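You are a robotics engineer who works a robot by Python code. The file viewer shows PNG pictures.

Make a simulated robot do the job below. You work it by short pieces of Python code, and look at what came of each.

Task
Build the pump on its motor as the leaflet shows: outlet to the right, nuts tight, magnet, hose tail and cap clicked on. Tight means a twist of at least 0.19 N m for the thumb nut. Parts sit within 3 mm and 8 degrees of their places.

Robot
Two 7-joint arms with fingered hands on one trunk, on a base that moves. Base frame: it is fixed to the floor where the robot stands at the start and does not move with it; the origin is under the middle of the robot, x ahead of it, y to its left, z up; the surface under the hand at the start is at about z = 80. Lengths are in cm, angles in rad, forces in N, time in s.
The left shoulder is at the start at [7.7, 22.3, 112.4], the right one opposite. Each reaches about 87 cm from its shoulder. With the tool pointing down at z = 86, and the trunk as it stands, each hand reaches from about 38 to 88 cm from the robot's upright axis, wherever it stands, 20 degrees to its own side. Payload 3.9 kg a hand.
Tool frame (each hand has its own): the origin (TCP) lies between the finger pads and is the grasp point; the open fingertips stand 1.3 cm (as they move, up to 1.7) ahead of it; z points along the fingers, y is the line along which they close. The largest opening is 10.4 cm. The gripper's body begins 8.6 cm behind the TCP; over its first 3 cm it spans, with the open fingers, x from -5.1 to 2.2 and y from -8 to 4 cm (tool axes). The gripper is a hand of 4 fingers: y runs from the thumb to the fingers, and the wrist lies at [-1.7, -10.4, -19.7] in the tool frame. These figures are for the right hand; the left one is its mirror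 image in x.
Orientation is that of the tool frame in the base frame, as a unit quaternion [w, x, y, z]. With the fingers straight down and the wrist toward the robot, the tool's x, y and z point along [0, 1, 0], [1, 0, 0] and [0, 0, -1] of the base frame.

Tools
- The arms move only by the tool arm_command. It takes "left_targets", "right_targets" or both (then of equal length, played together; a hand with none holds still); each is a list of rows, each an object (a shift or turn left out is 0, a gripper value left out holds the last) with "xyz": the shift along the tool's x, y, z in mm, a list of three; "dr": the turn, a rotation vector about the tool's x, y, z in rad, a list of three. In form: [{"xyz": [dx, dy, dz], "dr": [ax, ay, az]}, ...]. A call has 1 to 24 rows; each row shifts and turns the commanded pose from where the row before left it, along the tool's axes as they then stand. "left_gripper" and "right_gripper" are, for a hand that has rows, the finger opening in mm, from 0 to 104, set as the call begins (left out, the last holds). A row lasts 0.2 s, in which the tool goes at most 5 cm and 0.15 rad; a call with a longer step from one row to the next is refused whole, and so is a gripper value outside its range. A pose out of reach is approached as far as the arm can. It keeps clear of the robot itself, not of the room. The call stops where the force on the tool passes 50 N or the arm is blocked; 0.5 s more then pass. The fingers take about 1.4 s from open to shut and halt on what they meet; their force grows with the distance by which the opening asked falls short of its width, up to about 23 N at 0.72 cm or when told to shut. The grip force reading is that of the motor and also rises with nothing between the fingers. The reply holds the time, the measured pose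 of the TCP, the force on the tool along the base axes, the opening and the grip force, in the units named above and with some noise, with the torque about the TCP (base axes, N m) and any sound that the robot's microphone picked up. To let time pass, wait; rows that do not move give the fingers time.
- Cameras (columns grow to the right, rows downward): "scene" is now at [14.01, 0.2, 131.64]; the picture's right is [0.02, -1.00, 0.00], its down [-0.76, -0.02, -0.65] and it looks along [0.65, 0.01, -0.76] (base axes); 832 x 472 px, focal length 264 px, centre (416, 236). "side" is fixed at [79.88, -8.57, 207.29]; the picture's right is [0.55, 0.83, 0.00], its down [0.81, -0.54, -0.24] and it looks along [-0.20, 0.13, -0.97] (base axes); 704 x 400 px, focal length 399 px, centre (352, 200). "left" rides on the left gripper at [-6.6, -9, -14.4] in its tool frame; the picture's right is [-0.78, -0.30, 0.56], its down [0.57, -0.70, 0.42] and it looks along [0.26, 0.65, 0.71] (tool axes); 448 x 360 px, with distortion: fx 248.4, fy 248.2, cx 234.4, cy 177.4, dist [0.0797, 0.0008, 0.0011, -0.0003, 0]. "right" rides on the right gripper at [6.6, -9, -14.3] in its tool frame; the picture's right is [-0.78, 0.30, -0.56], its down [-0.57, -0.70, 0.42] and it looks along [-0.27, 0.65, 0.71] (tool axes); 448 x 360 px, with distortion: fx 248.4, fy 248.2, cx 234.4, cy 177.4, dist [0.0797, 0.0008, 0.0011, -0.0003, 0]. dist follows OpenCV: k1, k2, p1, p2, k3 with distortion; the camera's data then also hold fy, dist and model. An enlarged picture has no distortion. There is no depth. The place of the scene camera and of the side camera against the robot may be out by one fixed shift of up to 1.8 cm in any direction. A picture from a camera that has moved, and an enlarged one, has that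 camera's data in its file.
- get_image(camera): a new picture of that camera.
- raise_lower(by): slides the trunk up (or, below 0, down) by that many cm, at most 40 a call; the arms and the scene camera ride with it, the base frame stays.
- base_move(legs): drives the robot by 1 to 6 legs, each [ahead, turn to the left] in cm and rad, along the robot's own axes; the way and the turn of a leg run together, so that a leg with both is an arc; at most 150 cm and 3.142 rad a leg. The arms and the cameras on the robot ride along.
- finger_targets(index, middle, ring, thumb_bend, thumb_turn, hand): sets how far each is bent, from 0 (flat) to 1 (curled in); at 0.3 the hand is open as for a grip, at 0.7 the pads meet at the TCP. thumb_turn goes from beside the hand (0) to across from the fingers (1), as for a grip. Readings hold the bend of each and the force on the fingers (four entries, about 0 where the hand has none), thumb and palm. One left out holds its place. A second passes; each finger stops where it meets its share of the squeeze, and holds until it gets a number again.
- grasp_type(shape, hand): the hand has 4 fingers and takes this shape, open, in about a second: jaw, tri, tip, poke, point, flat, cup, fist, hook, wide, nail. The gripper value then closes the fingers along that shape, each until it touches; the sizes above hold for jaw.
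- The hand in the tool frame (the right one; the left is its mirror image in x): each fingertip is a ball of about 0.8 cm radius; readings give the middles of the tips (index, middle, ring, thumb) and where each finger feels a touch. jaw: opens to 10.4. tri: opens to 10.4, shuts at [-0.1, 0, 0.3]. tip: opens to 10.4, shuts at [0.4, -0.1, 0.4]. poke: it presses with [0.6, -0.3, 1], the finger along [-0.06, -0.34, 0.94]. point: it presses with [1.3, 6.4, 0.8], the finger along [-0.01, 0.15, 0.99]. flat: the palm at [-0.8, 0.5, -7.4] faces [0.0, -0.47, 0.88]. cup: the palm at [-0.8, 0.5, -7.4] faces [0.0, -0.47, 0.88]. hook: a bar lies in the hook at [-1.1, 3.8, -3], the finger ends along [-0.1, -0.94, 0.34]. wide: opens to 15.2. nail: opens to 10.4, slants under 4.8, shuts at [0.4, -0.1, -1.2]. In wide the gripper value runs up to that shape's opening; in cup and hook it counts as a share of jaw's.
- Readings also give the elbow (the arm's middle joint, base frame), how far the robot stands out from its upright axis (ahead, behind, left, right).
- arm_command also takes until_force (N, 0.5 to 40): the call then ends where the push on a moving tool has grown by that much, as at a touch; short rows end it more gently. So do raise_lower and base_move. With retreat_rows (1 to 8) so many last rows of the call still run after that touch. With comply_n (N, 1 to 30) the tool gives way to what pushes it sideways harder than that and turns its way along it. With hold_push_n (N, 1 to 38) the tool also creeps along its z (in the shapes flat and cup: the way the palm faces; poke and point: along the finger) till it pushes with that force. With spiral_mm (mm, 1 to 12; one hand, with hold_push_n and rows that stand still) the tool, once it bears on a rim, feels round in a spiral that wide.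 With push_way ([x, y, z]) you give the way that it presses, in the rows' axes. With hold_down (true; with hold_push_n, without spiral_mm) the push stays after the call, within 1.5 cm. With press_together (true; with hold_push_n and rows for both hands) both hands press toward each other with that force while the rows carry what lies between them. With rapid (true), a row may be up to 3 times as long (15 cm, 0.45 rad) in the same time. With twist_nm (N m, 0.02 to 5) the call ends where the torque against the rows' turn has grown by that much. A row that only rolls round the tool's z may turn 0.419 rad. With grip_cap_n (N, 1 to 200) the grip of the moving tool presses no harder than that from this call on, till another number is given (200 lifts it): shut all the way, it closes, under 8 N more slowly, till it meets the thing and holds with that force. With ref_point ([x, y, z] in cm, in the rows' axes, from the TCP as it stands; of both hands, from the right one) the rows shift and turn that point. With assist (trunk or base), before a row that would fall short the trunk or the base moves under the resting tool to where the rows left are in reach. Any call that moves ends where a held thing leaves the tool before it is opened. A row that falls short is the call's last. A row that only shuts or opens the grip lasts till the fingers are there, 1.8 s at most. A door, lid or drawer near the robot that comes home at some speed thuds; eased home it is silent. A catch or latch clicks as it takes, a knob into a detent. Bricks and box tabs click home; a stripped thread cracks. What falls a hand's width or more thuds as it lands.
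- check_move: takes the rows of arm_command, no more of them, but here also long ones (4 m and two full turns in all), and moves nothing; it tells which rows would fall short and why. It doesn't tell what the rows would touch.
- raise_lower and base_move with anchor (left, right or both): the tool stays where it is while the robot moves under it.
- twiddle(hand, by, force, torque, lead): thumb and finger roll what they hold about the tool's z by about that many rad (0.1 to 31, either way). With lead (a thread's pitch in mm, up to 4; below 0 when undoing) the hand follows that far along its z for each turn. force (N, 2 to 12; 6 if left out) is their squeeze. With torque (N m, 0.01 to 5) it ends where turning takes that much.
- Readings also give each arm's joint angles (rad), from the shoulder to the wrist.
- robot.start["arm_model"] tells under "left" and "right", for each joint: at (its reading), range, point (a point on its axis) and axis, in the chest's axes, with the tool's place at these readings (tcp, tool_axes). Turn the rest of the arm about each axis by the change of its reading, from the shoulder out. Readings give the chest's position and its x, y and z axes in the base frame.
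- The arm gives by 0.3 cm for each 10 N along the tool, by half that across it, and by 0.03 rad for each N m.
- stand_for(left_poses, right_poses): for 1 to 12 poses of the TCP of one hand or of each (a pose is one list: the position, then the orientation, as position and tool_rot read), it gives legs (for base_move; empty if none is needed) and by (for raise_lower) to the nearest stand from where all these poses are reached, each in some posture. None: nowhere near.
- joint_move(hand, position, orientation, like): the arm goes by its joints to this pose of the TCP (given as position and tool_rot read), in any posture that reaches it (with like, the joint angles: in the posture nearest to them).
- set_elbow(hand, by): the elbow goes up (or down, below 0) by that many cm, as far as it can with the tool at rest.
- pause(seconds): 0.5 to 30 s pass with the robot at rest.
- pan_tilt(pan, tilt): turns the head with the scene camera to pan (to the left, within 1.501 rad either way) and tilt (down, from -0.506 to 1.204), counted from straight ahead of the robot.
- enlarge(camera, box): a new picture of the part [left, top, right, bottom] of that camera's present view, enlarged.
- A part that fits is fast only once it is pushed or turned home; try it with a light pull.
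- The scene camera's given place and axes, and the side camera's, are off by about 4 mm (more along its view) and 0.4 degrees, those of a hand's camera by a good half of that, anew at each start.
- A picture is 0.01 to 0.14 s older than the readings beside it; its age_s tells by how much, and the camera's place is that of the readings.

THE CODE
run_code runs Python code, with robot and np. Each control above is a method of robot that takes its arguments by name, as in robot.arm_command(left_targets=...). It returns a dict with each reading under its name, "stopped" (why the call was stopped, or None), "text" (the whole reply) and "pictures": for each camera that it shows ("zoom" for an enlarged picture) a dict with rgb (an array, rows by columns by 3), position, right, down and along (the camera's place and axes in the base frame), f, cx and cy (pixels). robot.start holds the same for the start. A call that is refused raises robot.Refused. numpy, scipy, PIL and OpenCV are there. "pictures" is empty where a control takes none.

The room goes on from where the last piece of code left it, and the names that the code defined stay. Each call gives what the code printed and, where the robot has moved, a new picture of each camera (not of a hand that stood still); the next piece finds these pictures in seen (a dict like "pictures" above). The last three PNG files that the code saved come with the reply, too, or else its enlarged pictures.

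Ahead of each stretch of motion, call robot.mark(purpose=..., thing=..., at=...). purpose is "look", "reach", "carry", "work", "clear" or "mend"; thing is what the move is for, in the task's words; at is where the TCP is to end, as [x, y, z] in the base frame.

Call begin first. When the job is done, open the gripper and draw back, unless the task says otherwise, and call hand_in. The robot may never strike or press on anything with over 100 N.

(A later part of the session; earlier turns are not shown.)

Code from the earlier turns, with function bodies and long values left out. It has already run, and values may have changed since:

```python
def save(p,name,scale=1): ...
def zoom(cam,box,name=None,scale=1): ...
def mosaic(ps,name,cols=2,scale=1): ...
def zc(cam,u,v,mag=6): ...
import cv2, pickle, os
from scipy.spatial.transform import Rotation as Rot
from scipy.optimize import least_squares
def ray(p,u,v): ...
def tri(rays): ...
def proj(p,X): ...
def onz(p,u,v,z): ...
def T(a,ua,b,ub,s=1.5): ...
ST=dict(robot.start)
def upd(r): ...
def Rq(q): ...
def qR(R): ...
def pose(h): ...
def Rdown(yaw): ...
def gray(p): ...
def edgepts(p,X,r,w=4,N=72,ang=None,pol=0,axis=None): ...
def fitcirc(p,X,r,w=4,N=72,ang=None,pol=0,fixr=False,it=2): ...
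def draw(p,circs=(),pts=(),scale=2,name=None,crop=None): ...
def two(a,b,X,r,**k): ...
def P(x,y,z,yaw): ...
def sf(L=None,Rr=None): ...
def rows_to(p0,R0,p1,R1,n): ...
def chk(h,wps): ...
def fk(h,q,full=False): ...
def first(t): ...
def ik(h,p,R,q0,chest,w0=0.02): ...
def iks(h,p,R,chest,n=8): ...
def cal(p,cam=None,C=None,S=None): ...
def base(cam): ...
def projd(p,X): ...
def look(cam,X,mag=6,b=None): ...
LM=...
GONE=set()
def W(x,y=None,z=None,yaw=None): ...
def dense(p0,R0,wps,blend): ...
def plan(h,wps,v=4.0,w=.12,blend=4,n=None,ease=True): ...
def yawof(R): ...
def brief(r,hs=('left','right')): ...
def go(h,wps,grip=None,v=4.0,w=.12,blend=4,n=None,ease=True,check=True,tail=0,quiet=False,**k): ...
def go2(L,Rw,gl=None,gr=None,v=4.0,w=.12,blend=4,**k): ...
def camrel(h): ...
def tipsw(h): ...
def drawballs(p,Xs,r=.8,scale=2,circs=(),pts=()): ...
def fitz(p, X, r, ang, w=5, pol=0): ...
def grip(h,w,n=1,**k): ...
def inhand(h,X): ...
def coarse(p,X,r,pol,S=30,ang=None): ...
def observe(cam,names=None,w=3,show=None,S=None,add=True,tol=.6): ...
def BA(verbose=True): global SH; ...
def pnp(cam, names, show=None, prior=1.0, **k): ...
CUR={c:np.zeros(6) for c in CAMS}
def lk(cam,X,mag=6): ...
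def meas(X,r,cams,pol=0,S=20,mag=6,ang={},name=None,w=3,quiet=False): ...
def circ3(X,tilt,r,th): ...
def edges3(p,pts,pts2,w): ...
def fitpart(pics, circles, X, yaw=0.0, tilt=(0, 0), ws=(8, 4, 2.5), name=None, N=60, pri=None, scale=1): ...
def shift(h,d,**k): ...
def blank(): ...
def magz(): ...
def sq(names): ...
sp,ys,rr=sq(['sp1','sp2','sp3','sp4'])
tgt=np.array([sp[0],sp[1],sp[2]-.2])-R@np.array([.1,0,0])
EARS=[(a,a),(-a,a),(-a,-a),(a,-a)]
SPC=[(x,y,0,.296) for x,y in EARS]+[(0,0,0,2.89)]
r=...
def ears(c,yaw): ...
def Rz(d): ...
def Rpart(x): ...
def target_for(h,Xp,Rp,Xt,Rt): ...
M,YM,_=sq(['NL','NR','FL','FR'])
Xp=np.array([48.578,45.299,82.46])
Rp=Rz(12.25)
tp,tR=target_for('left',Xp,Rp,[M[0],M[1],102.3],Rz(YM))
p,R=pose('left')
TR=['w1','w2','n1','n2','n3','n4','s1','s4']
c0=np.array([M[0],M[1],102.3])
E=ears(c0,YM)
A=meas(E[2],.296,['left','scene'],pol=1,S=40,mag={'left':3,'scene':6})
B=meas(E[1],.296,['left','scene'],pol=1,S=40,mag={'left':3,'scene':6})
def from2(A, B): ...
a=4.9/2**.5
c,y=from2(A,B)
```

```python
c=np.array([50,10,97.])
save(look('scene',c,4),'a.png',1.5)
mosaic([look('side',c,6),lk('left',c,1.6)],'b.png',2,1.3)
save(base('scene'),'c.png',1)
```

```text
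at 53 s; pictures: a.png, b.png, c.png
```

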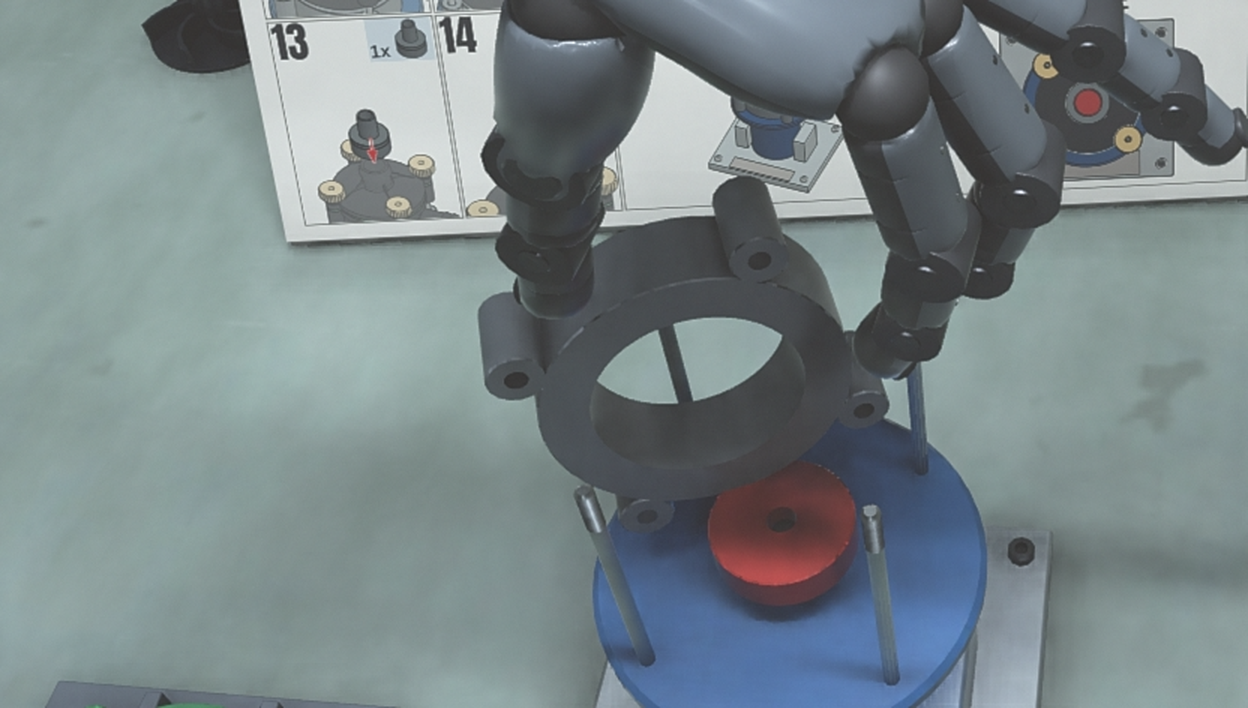

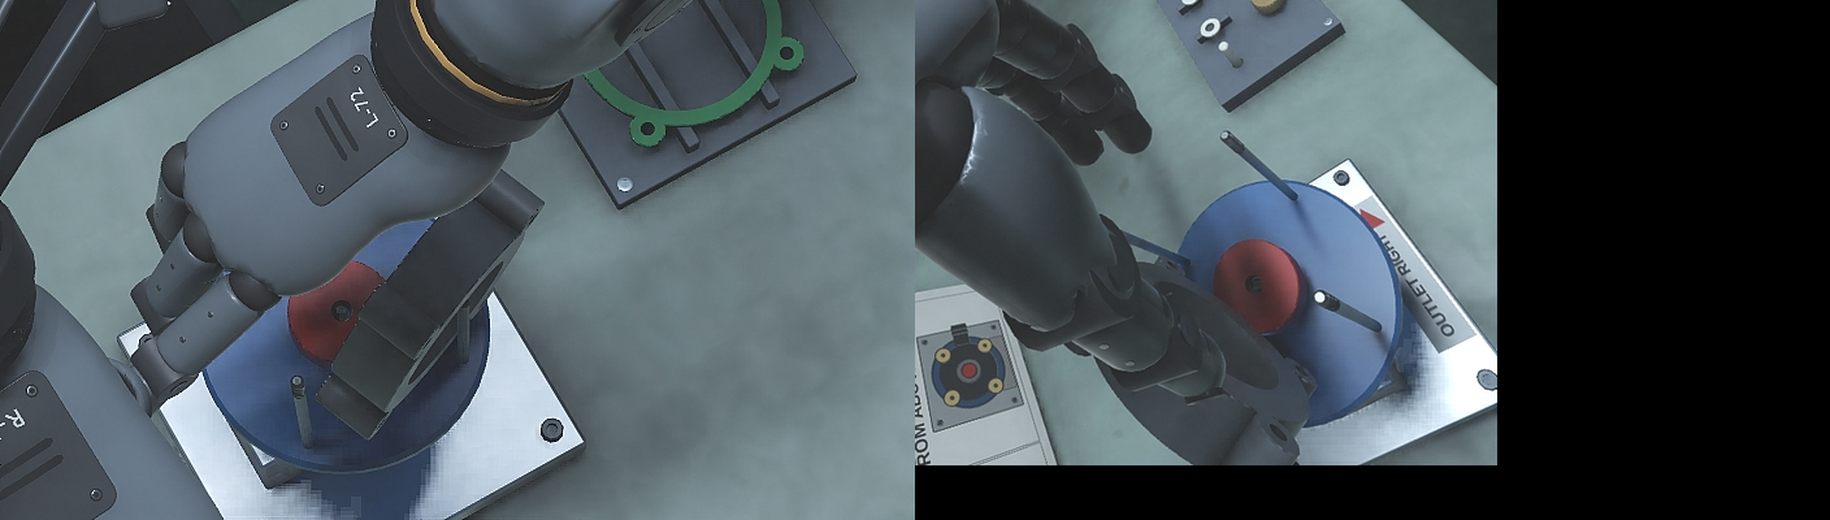

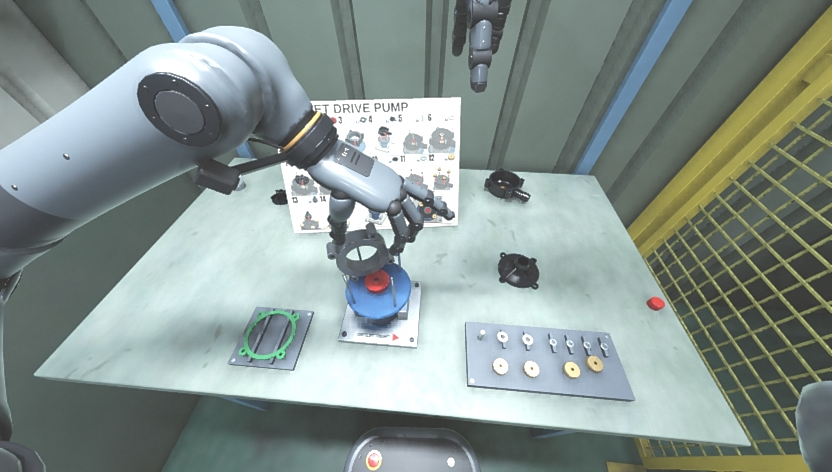

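```python
c=np.array([50,10,97.]); ps=look('scene',c,4); pd=look('side',c,6); pl=lk('left',c,1.6)
uv=np.array([(760,260),(516,380),(647,516),(864,410)])/1.5
obj=np.array([(x,y,0) for x,y in EARS])
best=[]
for k in range(20):
    x0=np.r_[c,Rot.random(random_state=k).as_rotvec()]
    s=least_squares(lambda x:(proj(ps,x[:3]+Rot.from_rotvec(x[3:]).apply(obj))-uv).ravel(),x0); best.append((s.cost,s.x))
best.sort(key=lambda t:t[0])
for cst,x in best[:12:2]: print(round(cst,2),x[:3],Rot.from_rotvec(x[3:]).apply([0,0,1]))
xb=best[0][1]
def spacer_pts(x,H=2.6):
    th=np.linspace(0,2*np.pi,60,endpoint=False);L=[]
    for z in(0,-H):
        L+=[circ3((0,0,z),(0,0),4.22,th),circ3((0,0,z),(0,0),2.89,th)]+[circ3((ex,ey,z),(0,0),.75,th[::4]) for ex,ey in EARS]
    return x[:3]+Rot.from_rotvec(x[3:]).apply(np.vstack(L))
def overlay(p,Pts,scale=1.3,col=(0,255,0)):
    im=cv2.resize(p['rgb'],None,fx=scale,fy=scale,interpolation=cv2.INTER_CUBIC).copy()
    for u,v in proj(p,Pts)*scale:
        if abs(u)<5e3 and abs(v)<5e3: cv2.circle(im,(int(u),int(v)),1,col,-1)
    return im
Pts=spacer_pts(xb); print(Pts.min(0),Pts.max(0)); print(xb[:3]+Rot.from_rotvec(xb[3:]).apply(obj))
print('stud tip in ring frame',Rot.from_rotvec(xb[3:]).inv().apply(LM['FL'][0]-xb[:3]))
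mosaic([overlay(ps,Pts,1.1),overlay(pd,Pts,1.1)],'a.png',2)
```

```text
0.02 [49.227  7.943 96.222] [-0.939 -0.328  0.104]
0.02 [49.227  7.943 96.222] [-0.939 -0.328  0.104]
0.02 [49.227  7.943 96.222] [-0.939 -0.328  0.104]
0.02 [49.227  7.943 96.222] [-0.939 -0.328  0.104]
0.02 [49.227  7.943 96.222] [-0.939 -0.328  0.104]
166.83 [49.708  8.111 96.003] [0.152 0.027 0.988]
[47.767  3.058 90.901] [ 53.134  13.676 101.287]
[[ 50.402   5.949 100.541]
 [ 48.02   12.121  98.479]
 [ 48.052   9.936  91.903]
 [ 50.435   3.764  93.965]]
stud tip in ring frame [ 0.381  2.785 -2.334]
at 53 s; pictures: a.png
```

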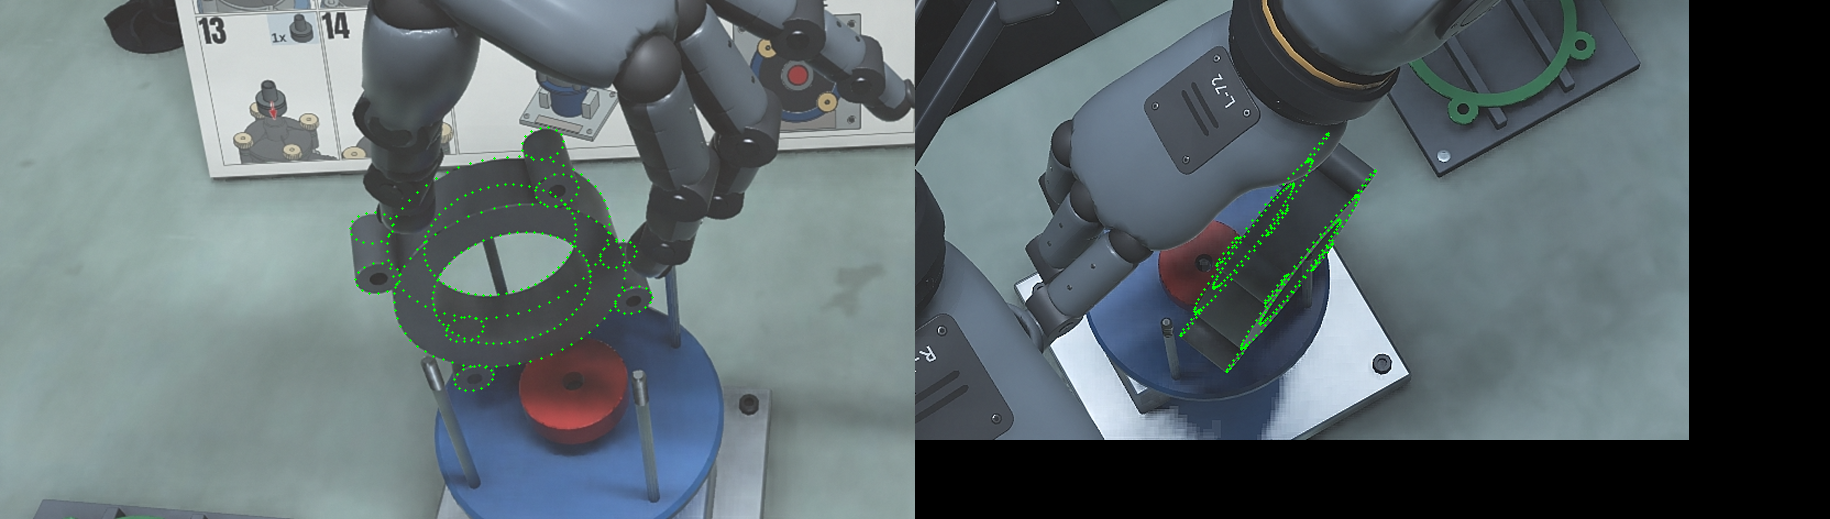

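```python
Rr_=Rot.from_rotvec(xb[3:]); nrm=Rr_.apply([0,0,1]); cm=xb[:3]-1.3*nrm
u=np.array([0,0,1.])-nrm[2]*nrm;u/=np.linalg.norm(u)
Rg=np.c_[np.cross(-nrm,-u),-nrm,-u]; Pg=cm+u*(3.5+.35); print(cm,Pg,yawof(Rg))
def Rt(psi,th): return Rdown(psi)@Rot.from_rotvec([np.radians(th),0,0]).as_matrix()
def chkw(h,wps,n=2):
    p,R=pose(h);rows=[]
    for p1,R1 in wps: rows+=rows_to(p,R,p1,R1,n);p,R=p1,R1
    return first(robot.check_move(**{h+'_targets':rows})['text'])
p,R=pose('left')
pre=[W(p+[0,0,4],R),W(Pg+u*7,Rg),W(Pg,Rg),W(Pg+[-1,0,12],Rg)]
print(chkw('left',pre))
for loc in [(52,44),(48,44)]:
  for psi in(-90,-45,19,60,90):
    print(loc,psi,chkw('left',pre+[W([loc[0],loc[1]-10,105],Rt((psi+19)/2,30)),W([*loc,92],Rt(psi,60)),W([*loc,84.5],Rt(psi,65))])[:150])
blank()
```

```text
[50.448  8.369 96.086] [50.827  8.501 99.916] 19.23414064780933
left hand would fall short: row 3, 4, 5, 6, 7, 8 (row 3: joint 1, 4 at its end (1 is at the shoulder); short by 0.6 cm and 0.244 rad; another posture of the arm reaches the last pose; with assist the robot looks for a place from which the rows are in reach)
(52, 44) -90 left hand would fall short: row 3, 4, 5, 6, 7, 8 (row 3: joint 1, 4 at its end (1 is at the shoulder); short by 0.6 cm and 0.244 rad; another posture 
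(52, 44) -45 left hand would fall short: row 3, 4, 5, 6, 7, 8 (row 3: joint 1, 4 at its end (1 is at the shoulder); short by 0.6 cm and 0.244 rad; another posture 
(52, 44) 19 left hand would fall short: row 3, 4, 5, 6, 7, 8 (row 3: joint 1, 4 at its end (1 is at the shoulder); short by 0.6 cm and 0.244 rad; another posture 
(52, 44) 60 left hand would fall short: row 3, 4, 5, 6, 7, 8 (row 3: joint 1, 4 at its end (1 is at the shoulder); short by 0.6 cm and 0.244 rad; another posture 
(52, 44) 90 left hand would fall short: row 3, 4, 5, 6, 7, 8 (row 3: joint 1, 4 at its end (1 is at the shoulder); short by 0.6 cm and 0.244 rad; another posture 
(48, 44) -90 left hand would fall short: row 3, 4, 5, 6, 7, 8, 9 (row 3: joint 1, 4 at its end (1 is at the shoulder); short by 0.6 cm and 0.244 rad; another postu
(48, 44) -45 left hand would fall short: row 3, 4, 5, 6, 7, 8, 9 (row 3: joint 1, 4 at its end (1 is at the shoulder); short by 0.6 cm and 0.244 rad; another postu
(48, 44) 19 left hand would fall short: row 3, 4, 5, 6, 7, 8, 9 (row 3: joint 1, 4 at its end (1 is at the shoulder); short by 0.6 cm and 0.244 rad; another postu
(48, 44) 60 left hand would fall short: row 3, 4, 5, 6, 7, 8, 9 (row 3: joint 1, 4 at its end (1 is at the shoulder); short by 0.6 cm and 0.244 rad; another postu
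(48, 44) 90 left hand would fall short: row 3, 4, 5, 6, 7, 8, 9 (row 3: joint 1, 4 at its end (1 is at the shoulder); short by 0.6 cm and 0.244 rad; another postu
at 53 s; pictures: scene, side, z.png
```

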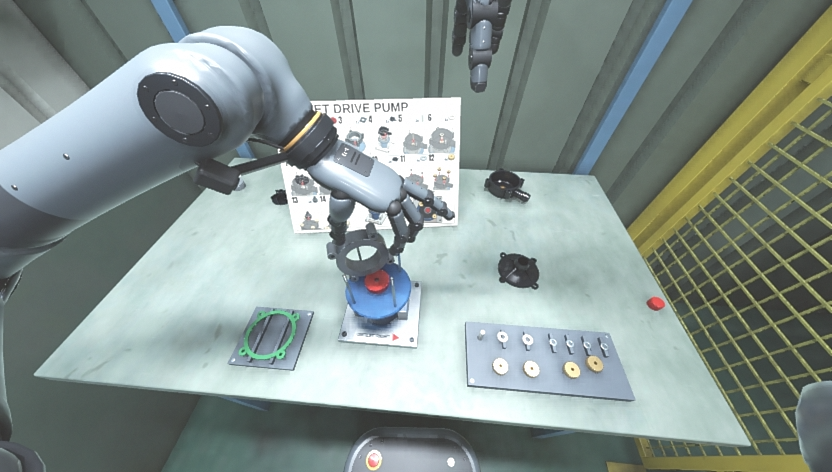

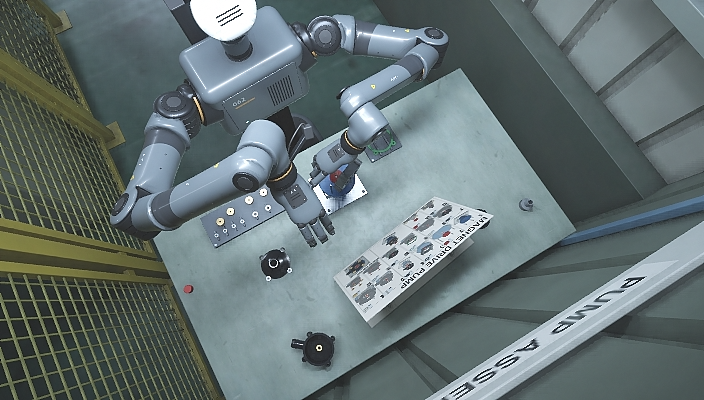

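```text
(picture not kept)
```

```python
def chk2(L,Rw,n=2):
    def rr(h,wps):
        p,R=pose(h);rows=[]
        for p1,R1 in wps: rows+=rows_to(p,R,p1,R1,n);p,R=p1,R1
        return rows
    a,b=rr('left',L),rr('right',Rw); z=[{'xyz':[0,0,0]}]
    m=max(len(a),len(b)); return first(robot.check_move(left_targets=a+z*(m-len(a)),right_targets=b+z*(m-len(b)))['text'])
p,R=pose('left'); pr,Rr0=pose('right')
Lw=[W(p+[0,0,4],R),W(52,38,108,-40)]
pre=[W(pr,Rr0),W(pr+[-2,2,-2],Rr0),W(Pg+u*7,Rg),W(Pg,Rg),W(Pg+[-1,0,12],Rg)]
print(chk2(Lw,pre))
for loc in [(60,-37),(58,-8),(60,15)]:
  for psi in(-90,-45,19,60,90):
    print(loc,psi,chk2(Lw,pre+[W([(loc[0]+50)/2,(loc[1]+8)/2,108],Rt((psi+19)/2,30)),W([*loc,92],Rt(psi,60)),W([*loc,84.5],Rt(psi,65))])[:170])
blank()
```

```text
every row is in reach
(60, -37) -90 every row is in reach
(60, -37) -45 every row is in reach
(60, -37) 19 right hand would fall short: row 14, 15, 16 (row 14: joint 7 at its end (1 is at the shoulder); short by 10.9 cm and 0.209 rad; another posture of the arm reaches the las
(60, -37) 60 right hand would fall short: row 13, 14, 15, 16 (row 13: joint 6, 7 at its end (1 is at the shoulder); short by 11.1 cm and 0.262 rad; another posture of the arm reaches 
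(60, -37) 90 right hand would fall short: row 12, 13, 14, 15, 16 (row 12: joint 6, 7 at its end (1 is at the shoulder); short by 3.1 cm and 0.105 rad; another posture of the arm reach
(58, -8) -90 every row is in reach
(58, -8) -45 every row is in reach
(58, -8) 19 every row is in reach
(58, -8) 60 right hand would fall short: row 14, 15, 16 (row 14: joint 7 at its end (1 is at the shoulder); short by 7.7 cm and 0.262 rad; another posture of the arm reaches the last
(58, -8) 90 right hand would fall short: row 13, 14, 15, 16 (row 13: joint 7 at its end (1 is at the shoulder); short by 7.0 cm and 0.314 rad; another posture of the arm reaches the 
(60, 15) -90 every row is in reach
(60, 15) -45 every row is in reach
(60, 15) 19 right hand would fall short: row 14, 15, 16 (row 14: the arm would meet the robot's body; short by 2.5 cm and 0.07 rad; no clear posture reaches the last pose from here; 
(60, 15) 60 right hand would fall short: row 14, 15, 16 (row 14: joint 7 at its end (1 is at the shoulder); short by 8.8 cm and 0.332 rad; no clear posture reaches the last pose from
(60, 15) 90 right hand would fall short: row 13, 14, 15, 16 (row 13: joint 7 at its end (1 is at the shoulder); short by 6.6 cm and 0.297 rad; no clear posture reaches the last pose
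at 53 s; pictures: scene, side, z.png
```

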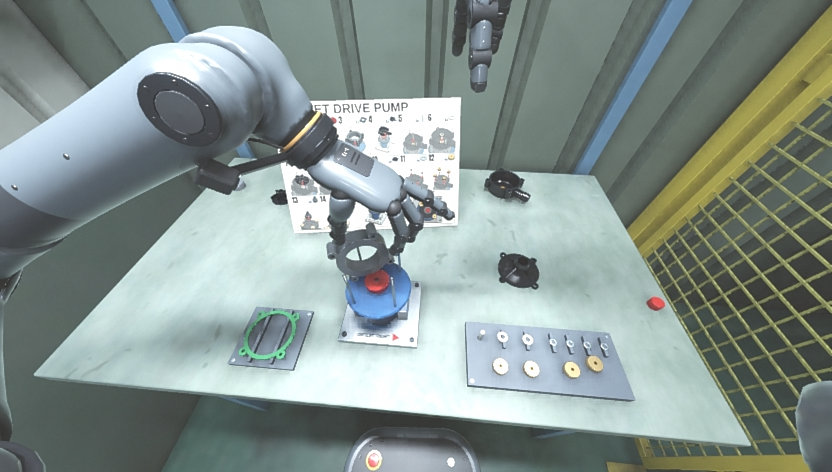

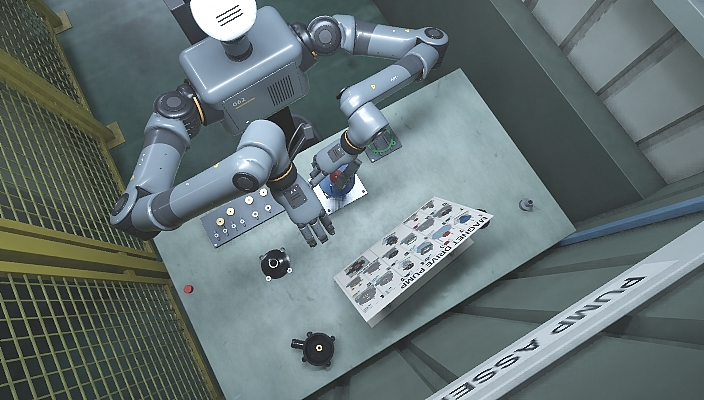

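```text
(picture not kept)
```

```python
E4=xb[:3]+Rr_.apply(obj); mid=(E4[0]+E4[1])/2-xb[:3]; u2=mid/np.linalg.norm(mid); print(u,u2)
Rg=np.c_[np.cross(-nrm,-u2),-nrm,-u2]; Pg=cm+u2*(3.48+.37)-nrm*.08; print(Pg)
Rf=Rt(YM-90,90); Pf=M+Rf@[0,0,-3.85]; print(Rf,Pf)
p,R=pose('left'); pr,Rr0=pose('right')
Lw=[W(p+[0,0,4],R),W(48,40,108,-40)]
pre=[W(pr,Rr0),W(pr+[-2,2,-2],Rr0),W(Pg+u2*6,Rg),W(Pg,Rg),W(Pg+[-.5,0,11],Rg)]
print(chk2(Lw,pre))
print(chk2(Lw,pre+[W([Pf[0],Pf[1]-2,109],Rf),W([Pf[0],Pf[1],102],Rf),W([Pf[0],Pf[1],93.5],Rf),W([Pf[0],Pf[1]-5,93.5],Rf)]))
blank()
```

```text
[0.098 0.034 0.995] [-0.005  0.315  0.949]
[50.505  9.609 99.732]
[[ 0.998 -0.     0.062]
 [-0.062 -0.     0.998]
 [ 0.    -1.    -0.   ]] [47.624  2.159 98.737]
every row is in reach
every row is in reach
at 53 s; pictures: scene, side, z.png
```

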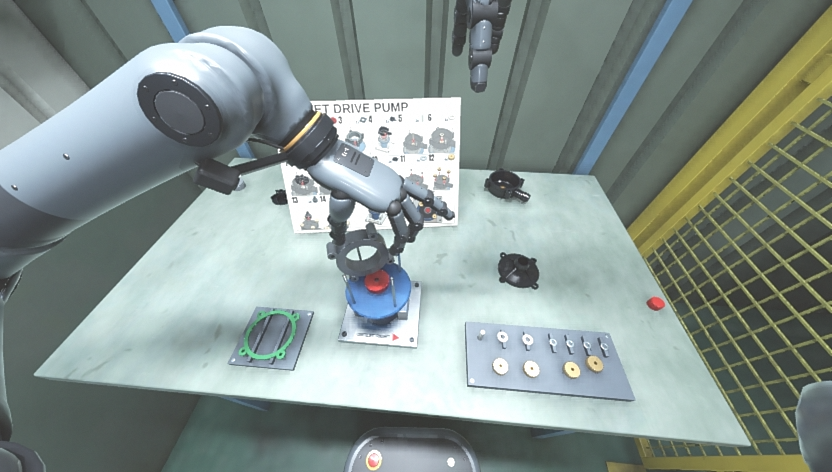

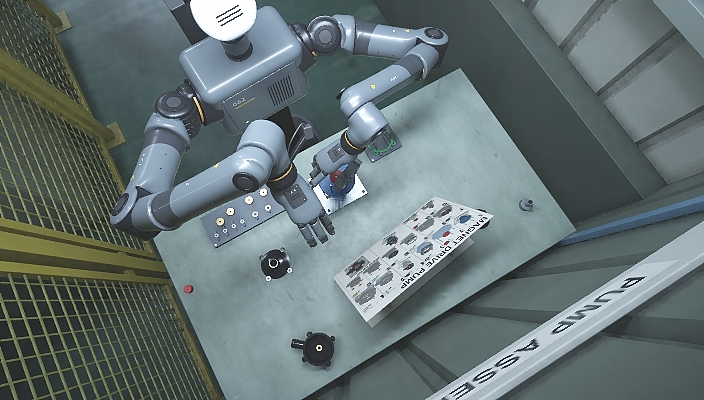

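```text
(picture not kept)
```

```python
robot.mark(purpose='mend',thing='spacer ring',at=Pg.tolist())
upd(robot.grasp_type(shape='tri',hand='right'))
p,R=pose('left'); pr,Rr0=pose('right')
go2([W(p+[0,0,5],R),W(52,30,109,-60),W(62,45,104,-5)],[W(Pg+u2*14+[2,-7,3],Rg),W(Pg+u2*9,Rg),W(Pg+u2*4.5,Rg)],gl=60,gr=46,blend=4,v=3.5)
camrel('right')
pnp('right',['NL','NR','FL','FR','cov','w1','w2','gFL','gFR','gNR','gNL'],show='b.png')
t=tipsw('right');c=Pg+u2*2
mosaic([drawballs(look('scene',c,6),t,scale=1),drawballs(look('side',c,6),t,scale=1),drawballs(lk('right',c,2),t,scale=1.3),overlay(lk('right',c,2),spacer_pts(xb),1.3)],'a.png',2)
```

```text
t 58.5 stopped None ["left joints allow a turn about the tool's z of: [1.745, -2.618]", "right joints allow a turn about the tool's z of: [1.047, -0.873]"] chest [9.99, 0.07, 111.96]
left [ 61.86  45.06 104.  ] yaw -5.27 z-ax [-0.003 -0.005] F [0.1, 0.0, -0.1] M [0.03, 0.01, -0.04] w 5.86 gf 0.1 [0.0, 0.0, 0.0, 0.0, 0.1, 0.0]
   tips [[-1.05, 3.76, 0.38], [1.07, 3.81, 0.42], [2.98, -0.76, -5.44], [-0.02, -3.84, 0.28]] bend [0.47, 0.47, 0.95, 0.48, 0.99] q [-0.14, 1.55, 0.44, 1.98, 1.5, -1.25, 0.3] []
right [ 50.53  11.17 103.98] yaw 19.29 z-ax [ 0.002 -0.312] F [0.4, 1.1, 0.2] M [0.03, -0.01, 0.02] w 4.56 gf 0.0 [0.0, 0.1, 0.0, 0.1, 0.0, 0.1]
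   tips [[1.02, 3.01, 0.38], [-1.04, 3.05, 0.38], [-2.96, -0.73, -5.26], [-0.06, -3.21, 0.3]] bend [0.52, 0.52, 0.95, 0.52, 1.0] q [1.95, 0.52, -1.27, 1.73, -1.74, 1.65, -1.99] []
right cam in tool [  6.462  -9.073 -14.43 ] rot [-0.627  0.821  2.443] read-fk [ 0.076  0.055 -0.053] cam-fk [  6.504  -9.018 -14.371] [-0.628  0.822  2.44 ]
pnp 1 ['NL'] d [-0.263 -0.007 -0.034] [-0.  -0.5  0.2] res px 0.04
at 58 s; pictures: scene, right, left, side, b.png, a.png
```

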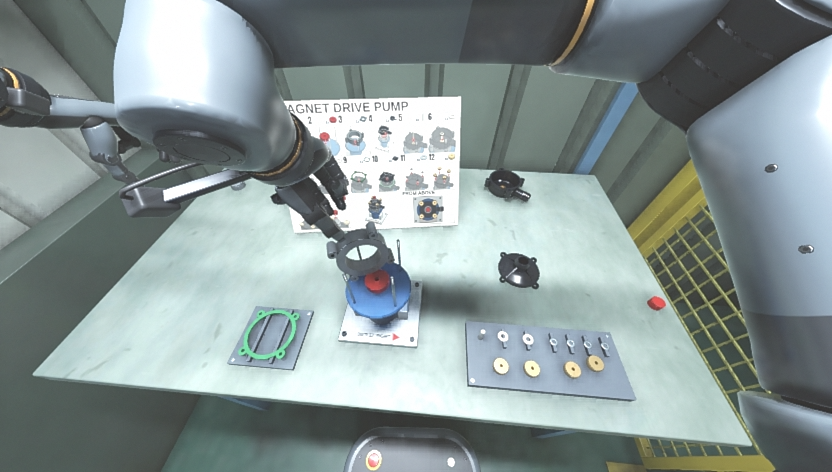

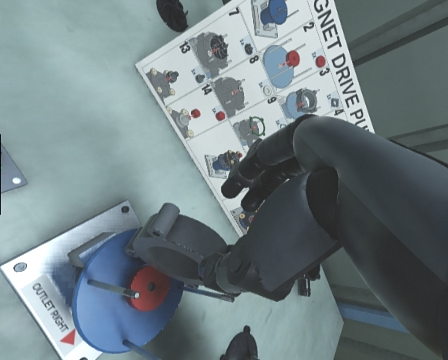

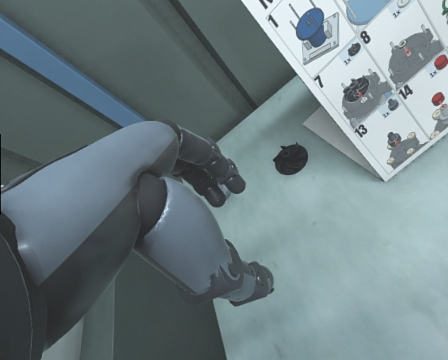

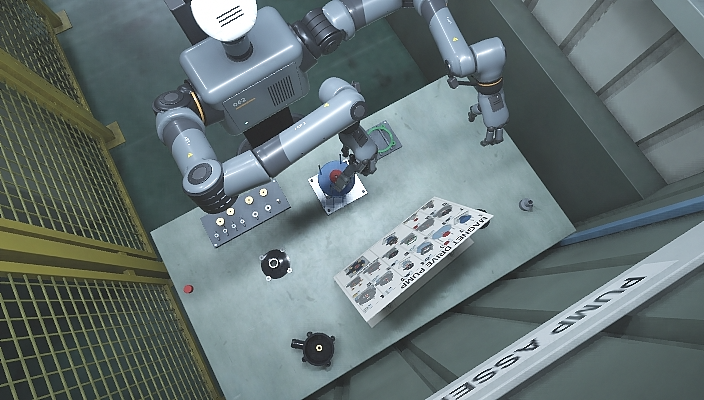

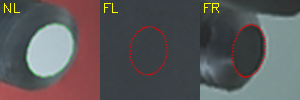

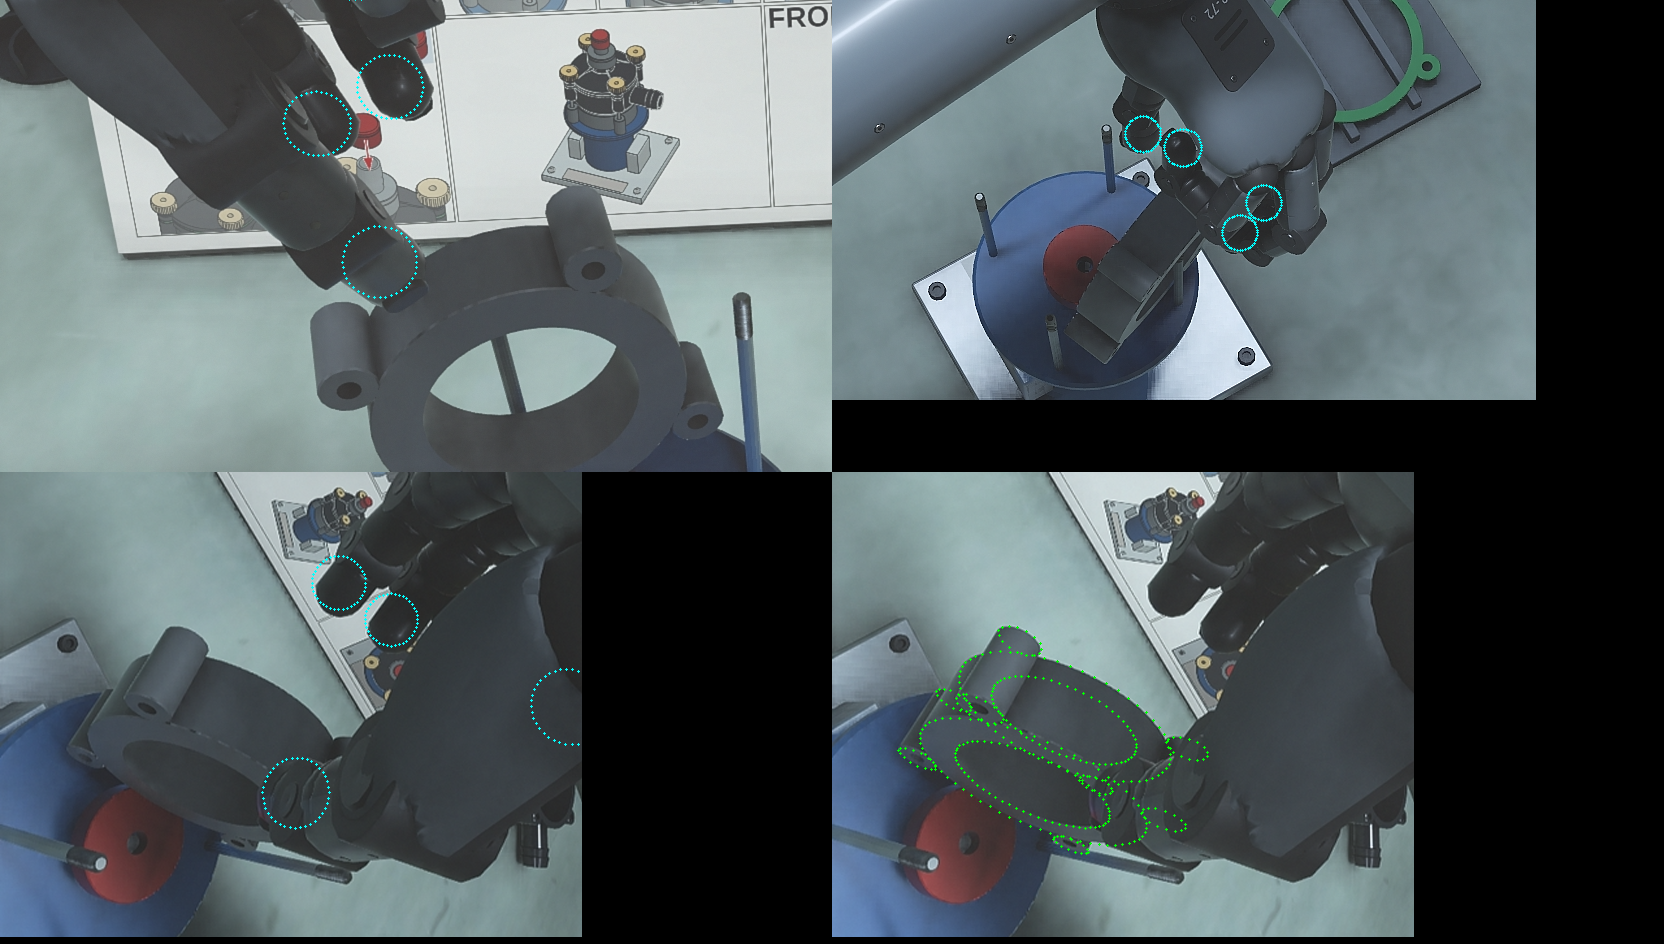

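```python
robot.mark(purpose='mend',thing='spacer ring',at=Pg.tolist())
go('right',[W(Pg+[0,.08,0],Rg)],v=1.0,until_force=3)
t=tipsw('right');c=Pg
mosaic([drawballs(look('scene',c,6),t,scale=1),drawballs(look('side',c,6),t,scale=1)],'a.png',2)
```

```text
t 60.7 stopped None ["right joints allow a turn about the tool's z of: [1.222, -0.873]"] chest [9.99, 0.07, 111.96]
right [50.55  9.59 99.94] yaw 19.13 z-ax [ 0.006 -0.318] F [0.0, -0.3, -0.4] M [-0.01, -0.01, -0.01] w 4.56 gf 0.2 [0.1, 0.1, 0.1, 0.0, 0.0, 0.0]
   tips [[1.02, 3.01, 0.38], [-1.04, 3.05, 0.38], [-2.96, -0.73, -5.26], [-0.06, -3.21, 0.3]] bend [0.52, 0.52, 0.95, 0.52, 1.0] q [1.9, 0.54, -1.33, 1.81, -1.8, 1.61, -1.93] []
at 61 s; pictures: scene, right, side, a.png
```

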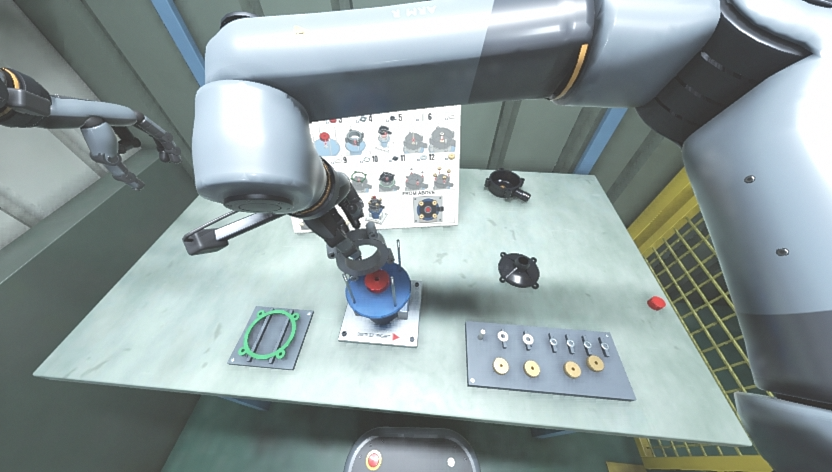

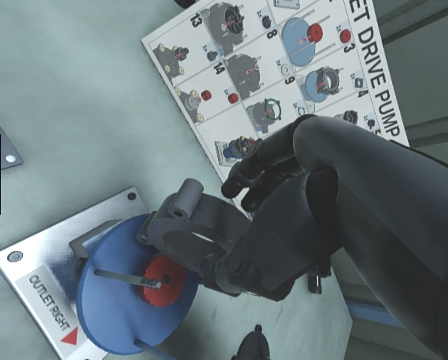

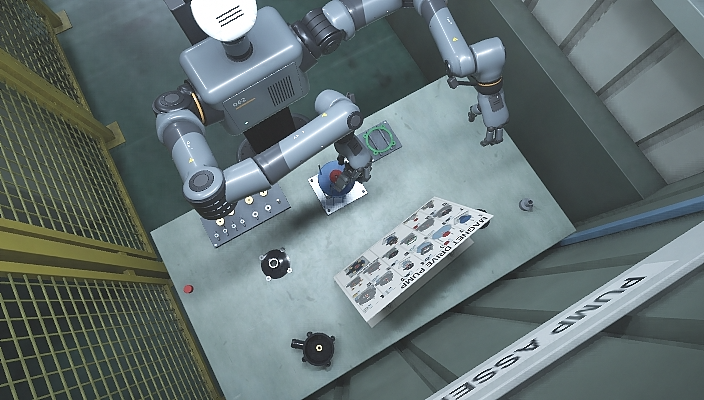

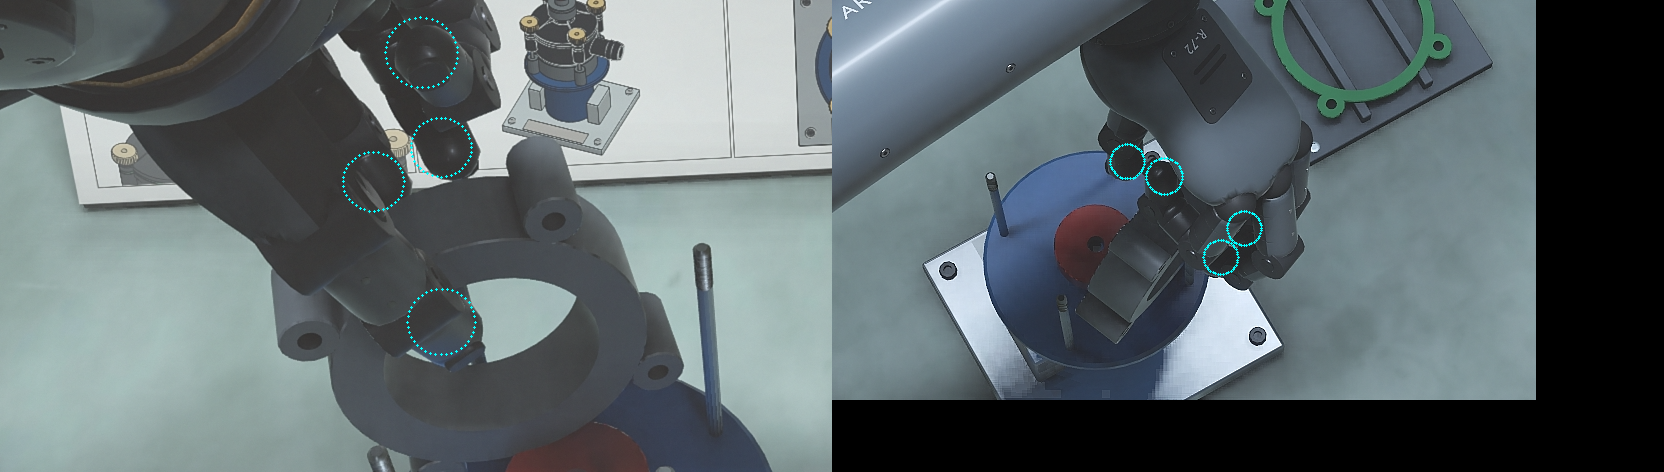

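```python
r=upd(robot.arm_command(right_targets=[{'xyz':[0,0,2.0]}]+[{'xyz':[0,0,0]}]*7,right_gripper=0));brief(r,['right'])
def fit6(pics,uvs,obj,x0):
    s=least_squares(lambda x:np.concatenate([(proj(p,x[:3]+Rot.from_rotvec(x[3:]).apply(o))-uv).ravel() for p,uv,o in zip(pics,uvs,obj)]),x0);return s.x,s.cost
CUR['right']=np.zeros(6);pnp('right',['NL','NR','FR','cov'],add=False)
ps=look('scene',cm,6)
mosaic([overlay(ps,spacer_pts(xb),1),overlay(lk('right',cm,2),spacer_pts(xb),1.3)],'a.png',2)
```

```text
t 62.8 stopped None ["right joints allow a turn about the tool's z of: [1.222, -0.873]"] chest [10.0, 0.08, 111.96]
right [50.43  9.48 99.66] yaw 19.13 z-ax [ 0.006 -0.318] F [0.2, -0.9, 0.5] M [0.02, 0.01, -0.01] w 1.85 gf 23.4 [11.8, 10.4, 0.1, 0.0, 22.0, 0.0]
   tips [[0.73, 1.56, 0.42], [-1.22, 1.71, 0.36], [-3.04, -0.72, -6.15], [0.0, -1.94, 0.26]] bend [0.64, 0.63, 1.0, 0.61, 1.0] q [1.9, 0.54, -1.34, 1.82, -1.81, 1.6, -1.92] [('right_mean force', [0.28, 0.14, 0.39]), ('right_touch', [[0.79, 1.09, 0.44], [-1.08, 1.26, 0.41], None, [-0.02, -1.48, 0.19]])]
pnp 1 ['NL'] d [-0.254 -0.018 -0.019] [ 0.  -0.4  0.2] res px 0.03
at 63 s; pictures: scene, right, side, a.png
```

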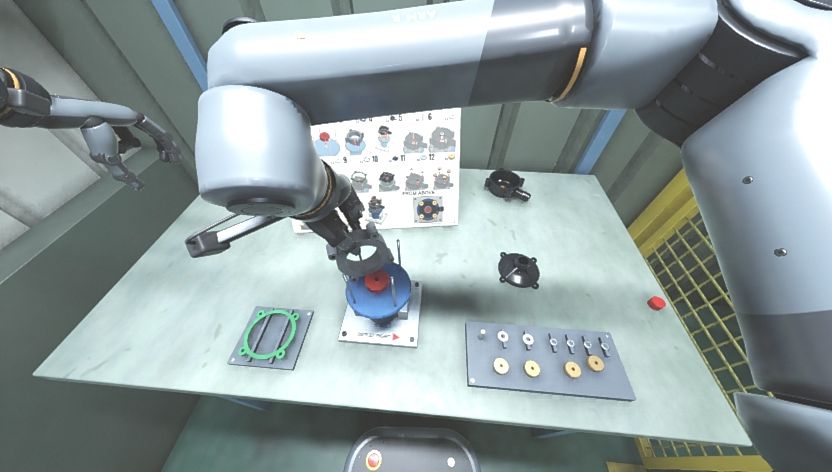

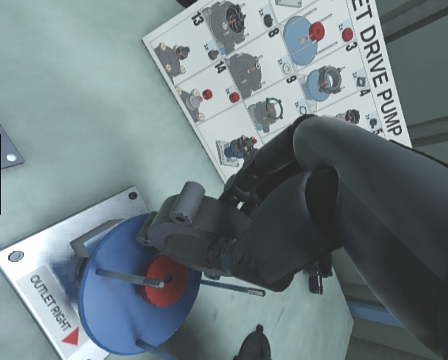

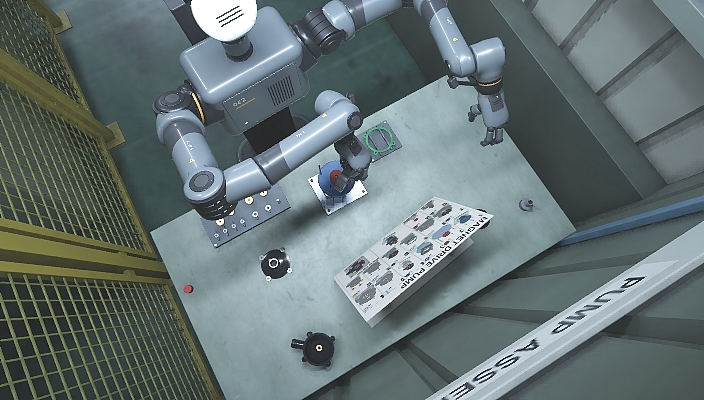

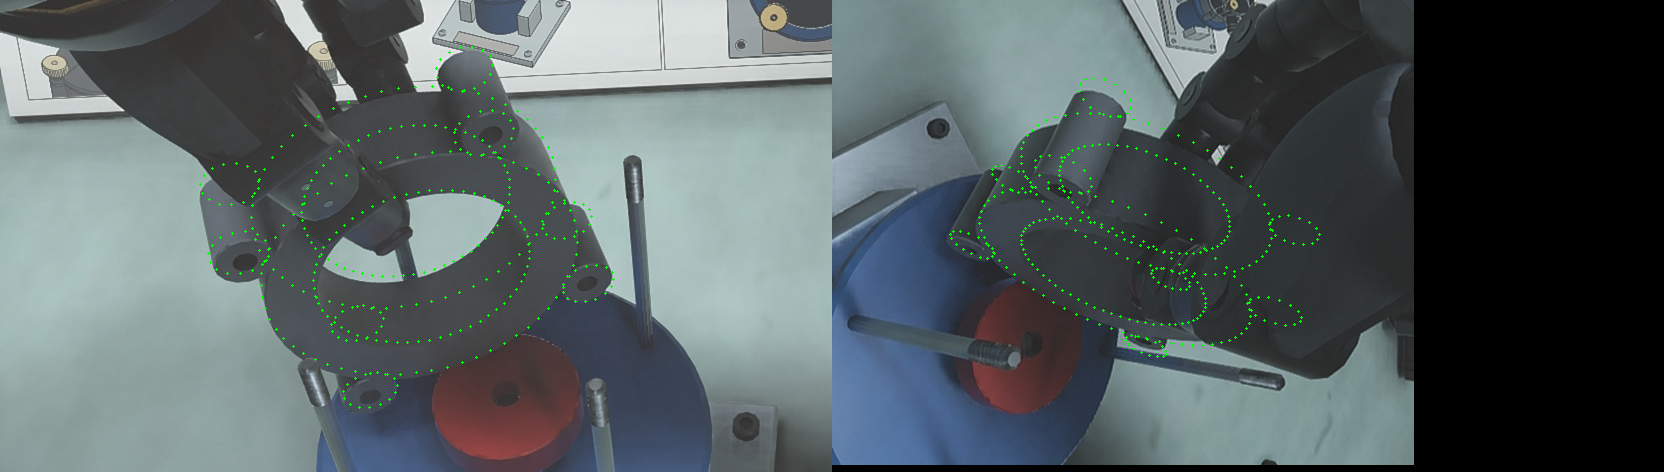

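```python
p,R=pose('right')
robot.mark(purpose='mend',thing='spacer ring',at=[Pf[0],Pf[1],102.5])
r=go('right',[W(p+[-.35,-.12,1.2],R),W(p+[-.5,-.18,10.5],R)],v=1.5,blend=.6,until_force=8)
if r['stopped'] is None:
    go('right',[W([Pf[0],Pf[1]-1,110],Rf),W([Pf[0],Pf[1],104],Rf)],v=3,w=.12,blend=1.5)
p,R=pose('right'); c=p+R@[0,-1.4,3.85]
mosaic([look('scene',c,5),look('right',c,1.8)],'a.png',2);print(c)
```

```text
t 67.3 stopped None ["right joints allow a turn about the tool's z of: [1.222, -0.873]"] chest [9.99, 0.08, 111.96]
right [ 49.78   9.47 110.11] yaw 19.22 z-ax [ 0.007 -0.318] F [0.3, -1.4, -1.8] M [0.0, 0.04, -0.01] w 1.86 gf 23.1 [12.3, 9.5, 0.1, 0.0, 21.7, 0.0]
   tips [[0.73, 1.56, 0.42], [-1.22, 1.71, 0.36], [-2.95, -0.38, -6.57], [0.08, -1.96, 0.36]] bend [0.63, 0.63, 1.0, 0.61, 1.0] q [2.02, 0.6, -1.2, 1.72, -1.66, 1.72, -2.06] [('right_touch', [[0.8, 1.21, 0.4], [-1.02, 1.08, 0.44], None, [0.08, -1.43, 0.19]])]
t 72.6 stopped None ["right joints allow a turn about the tool's z of: [4.014, -0.698]"] chest [9.9, -0.1, 112.45]
right [ 47.66   2.14 104.09] yaw 178.18 z-ax [0.064 0.998] F [0.4, 0.2, -1.9] M [-0.02, 0.01, 0.01] w 1.86 gf 22.9 [12.4, 10.5, 0.0, 0.0, 21.8, 0.1]
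   tips [[0.73, 1.56, 0.42], [-1.22, 1.71, 0.36], [-2.95, -0.38, -6.57], [-0.02, -2.05, 0.31]] bend [0.63, 0.63, 1.0, 0.61, 1.0] q [0.9, 1.46, -0.92, 2.33, -1.04, 0.69, -0.71] [('right_touch', [[0.8, 1.08, 0.32], [-1.15, 1.21, 0.34], None, [-0.01, -1.37, 0.25]])]
[ 47.907   5.982 105.49 ]
at 73 s; pictures: scene, right, side, a.png
```

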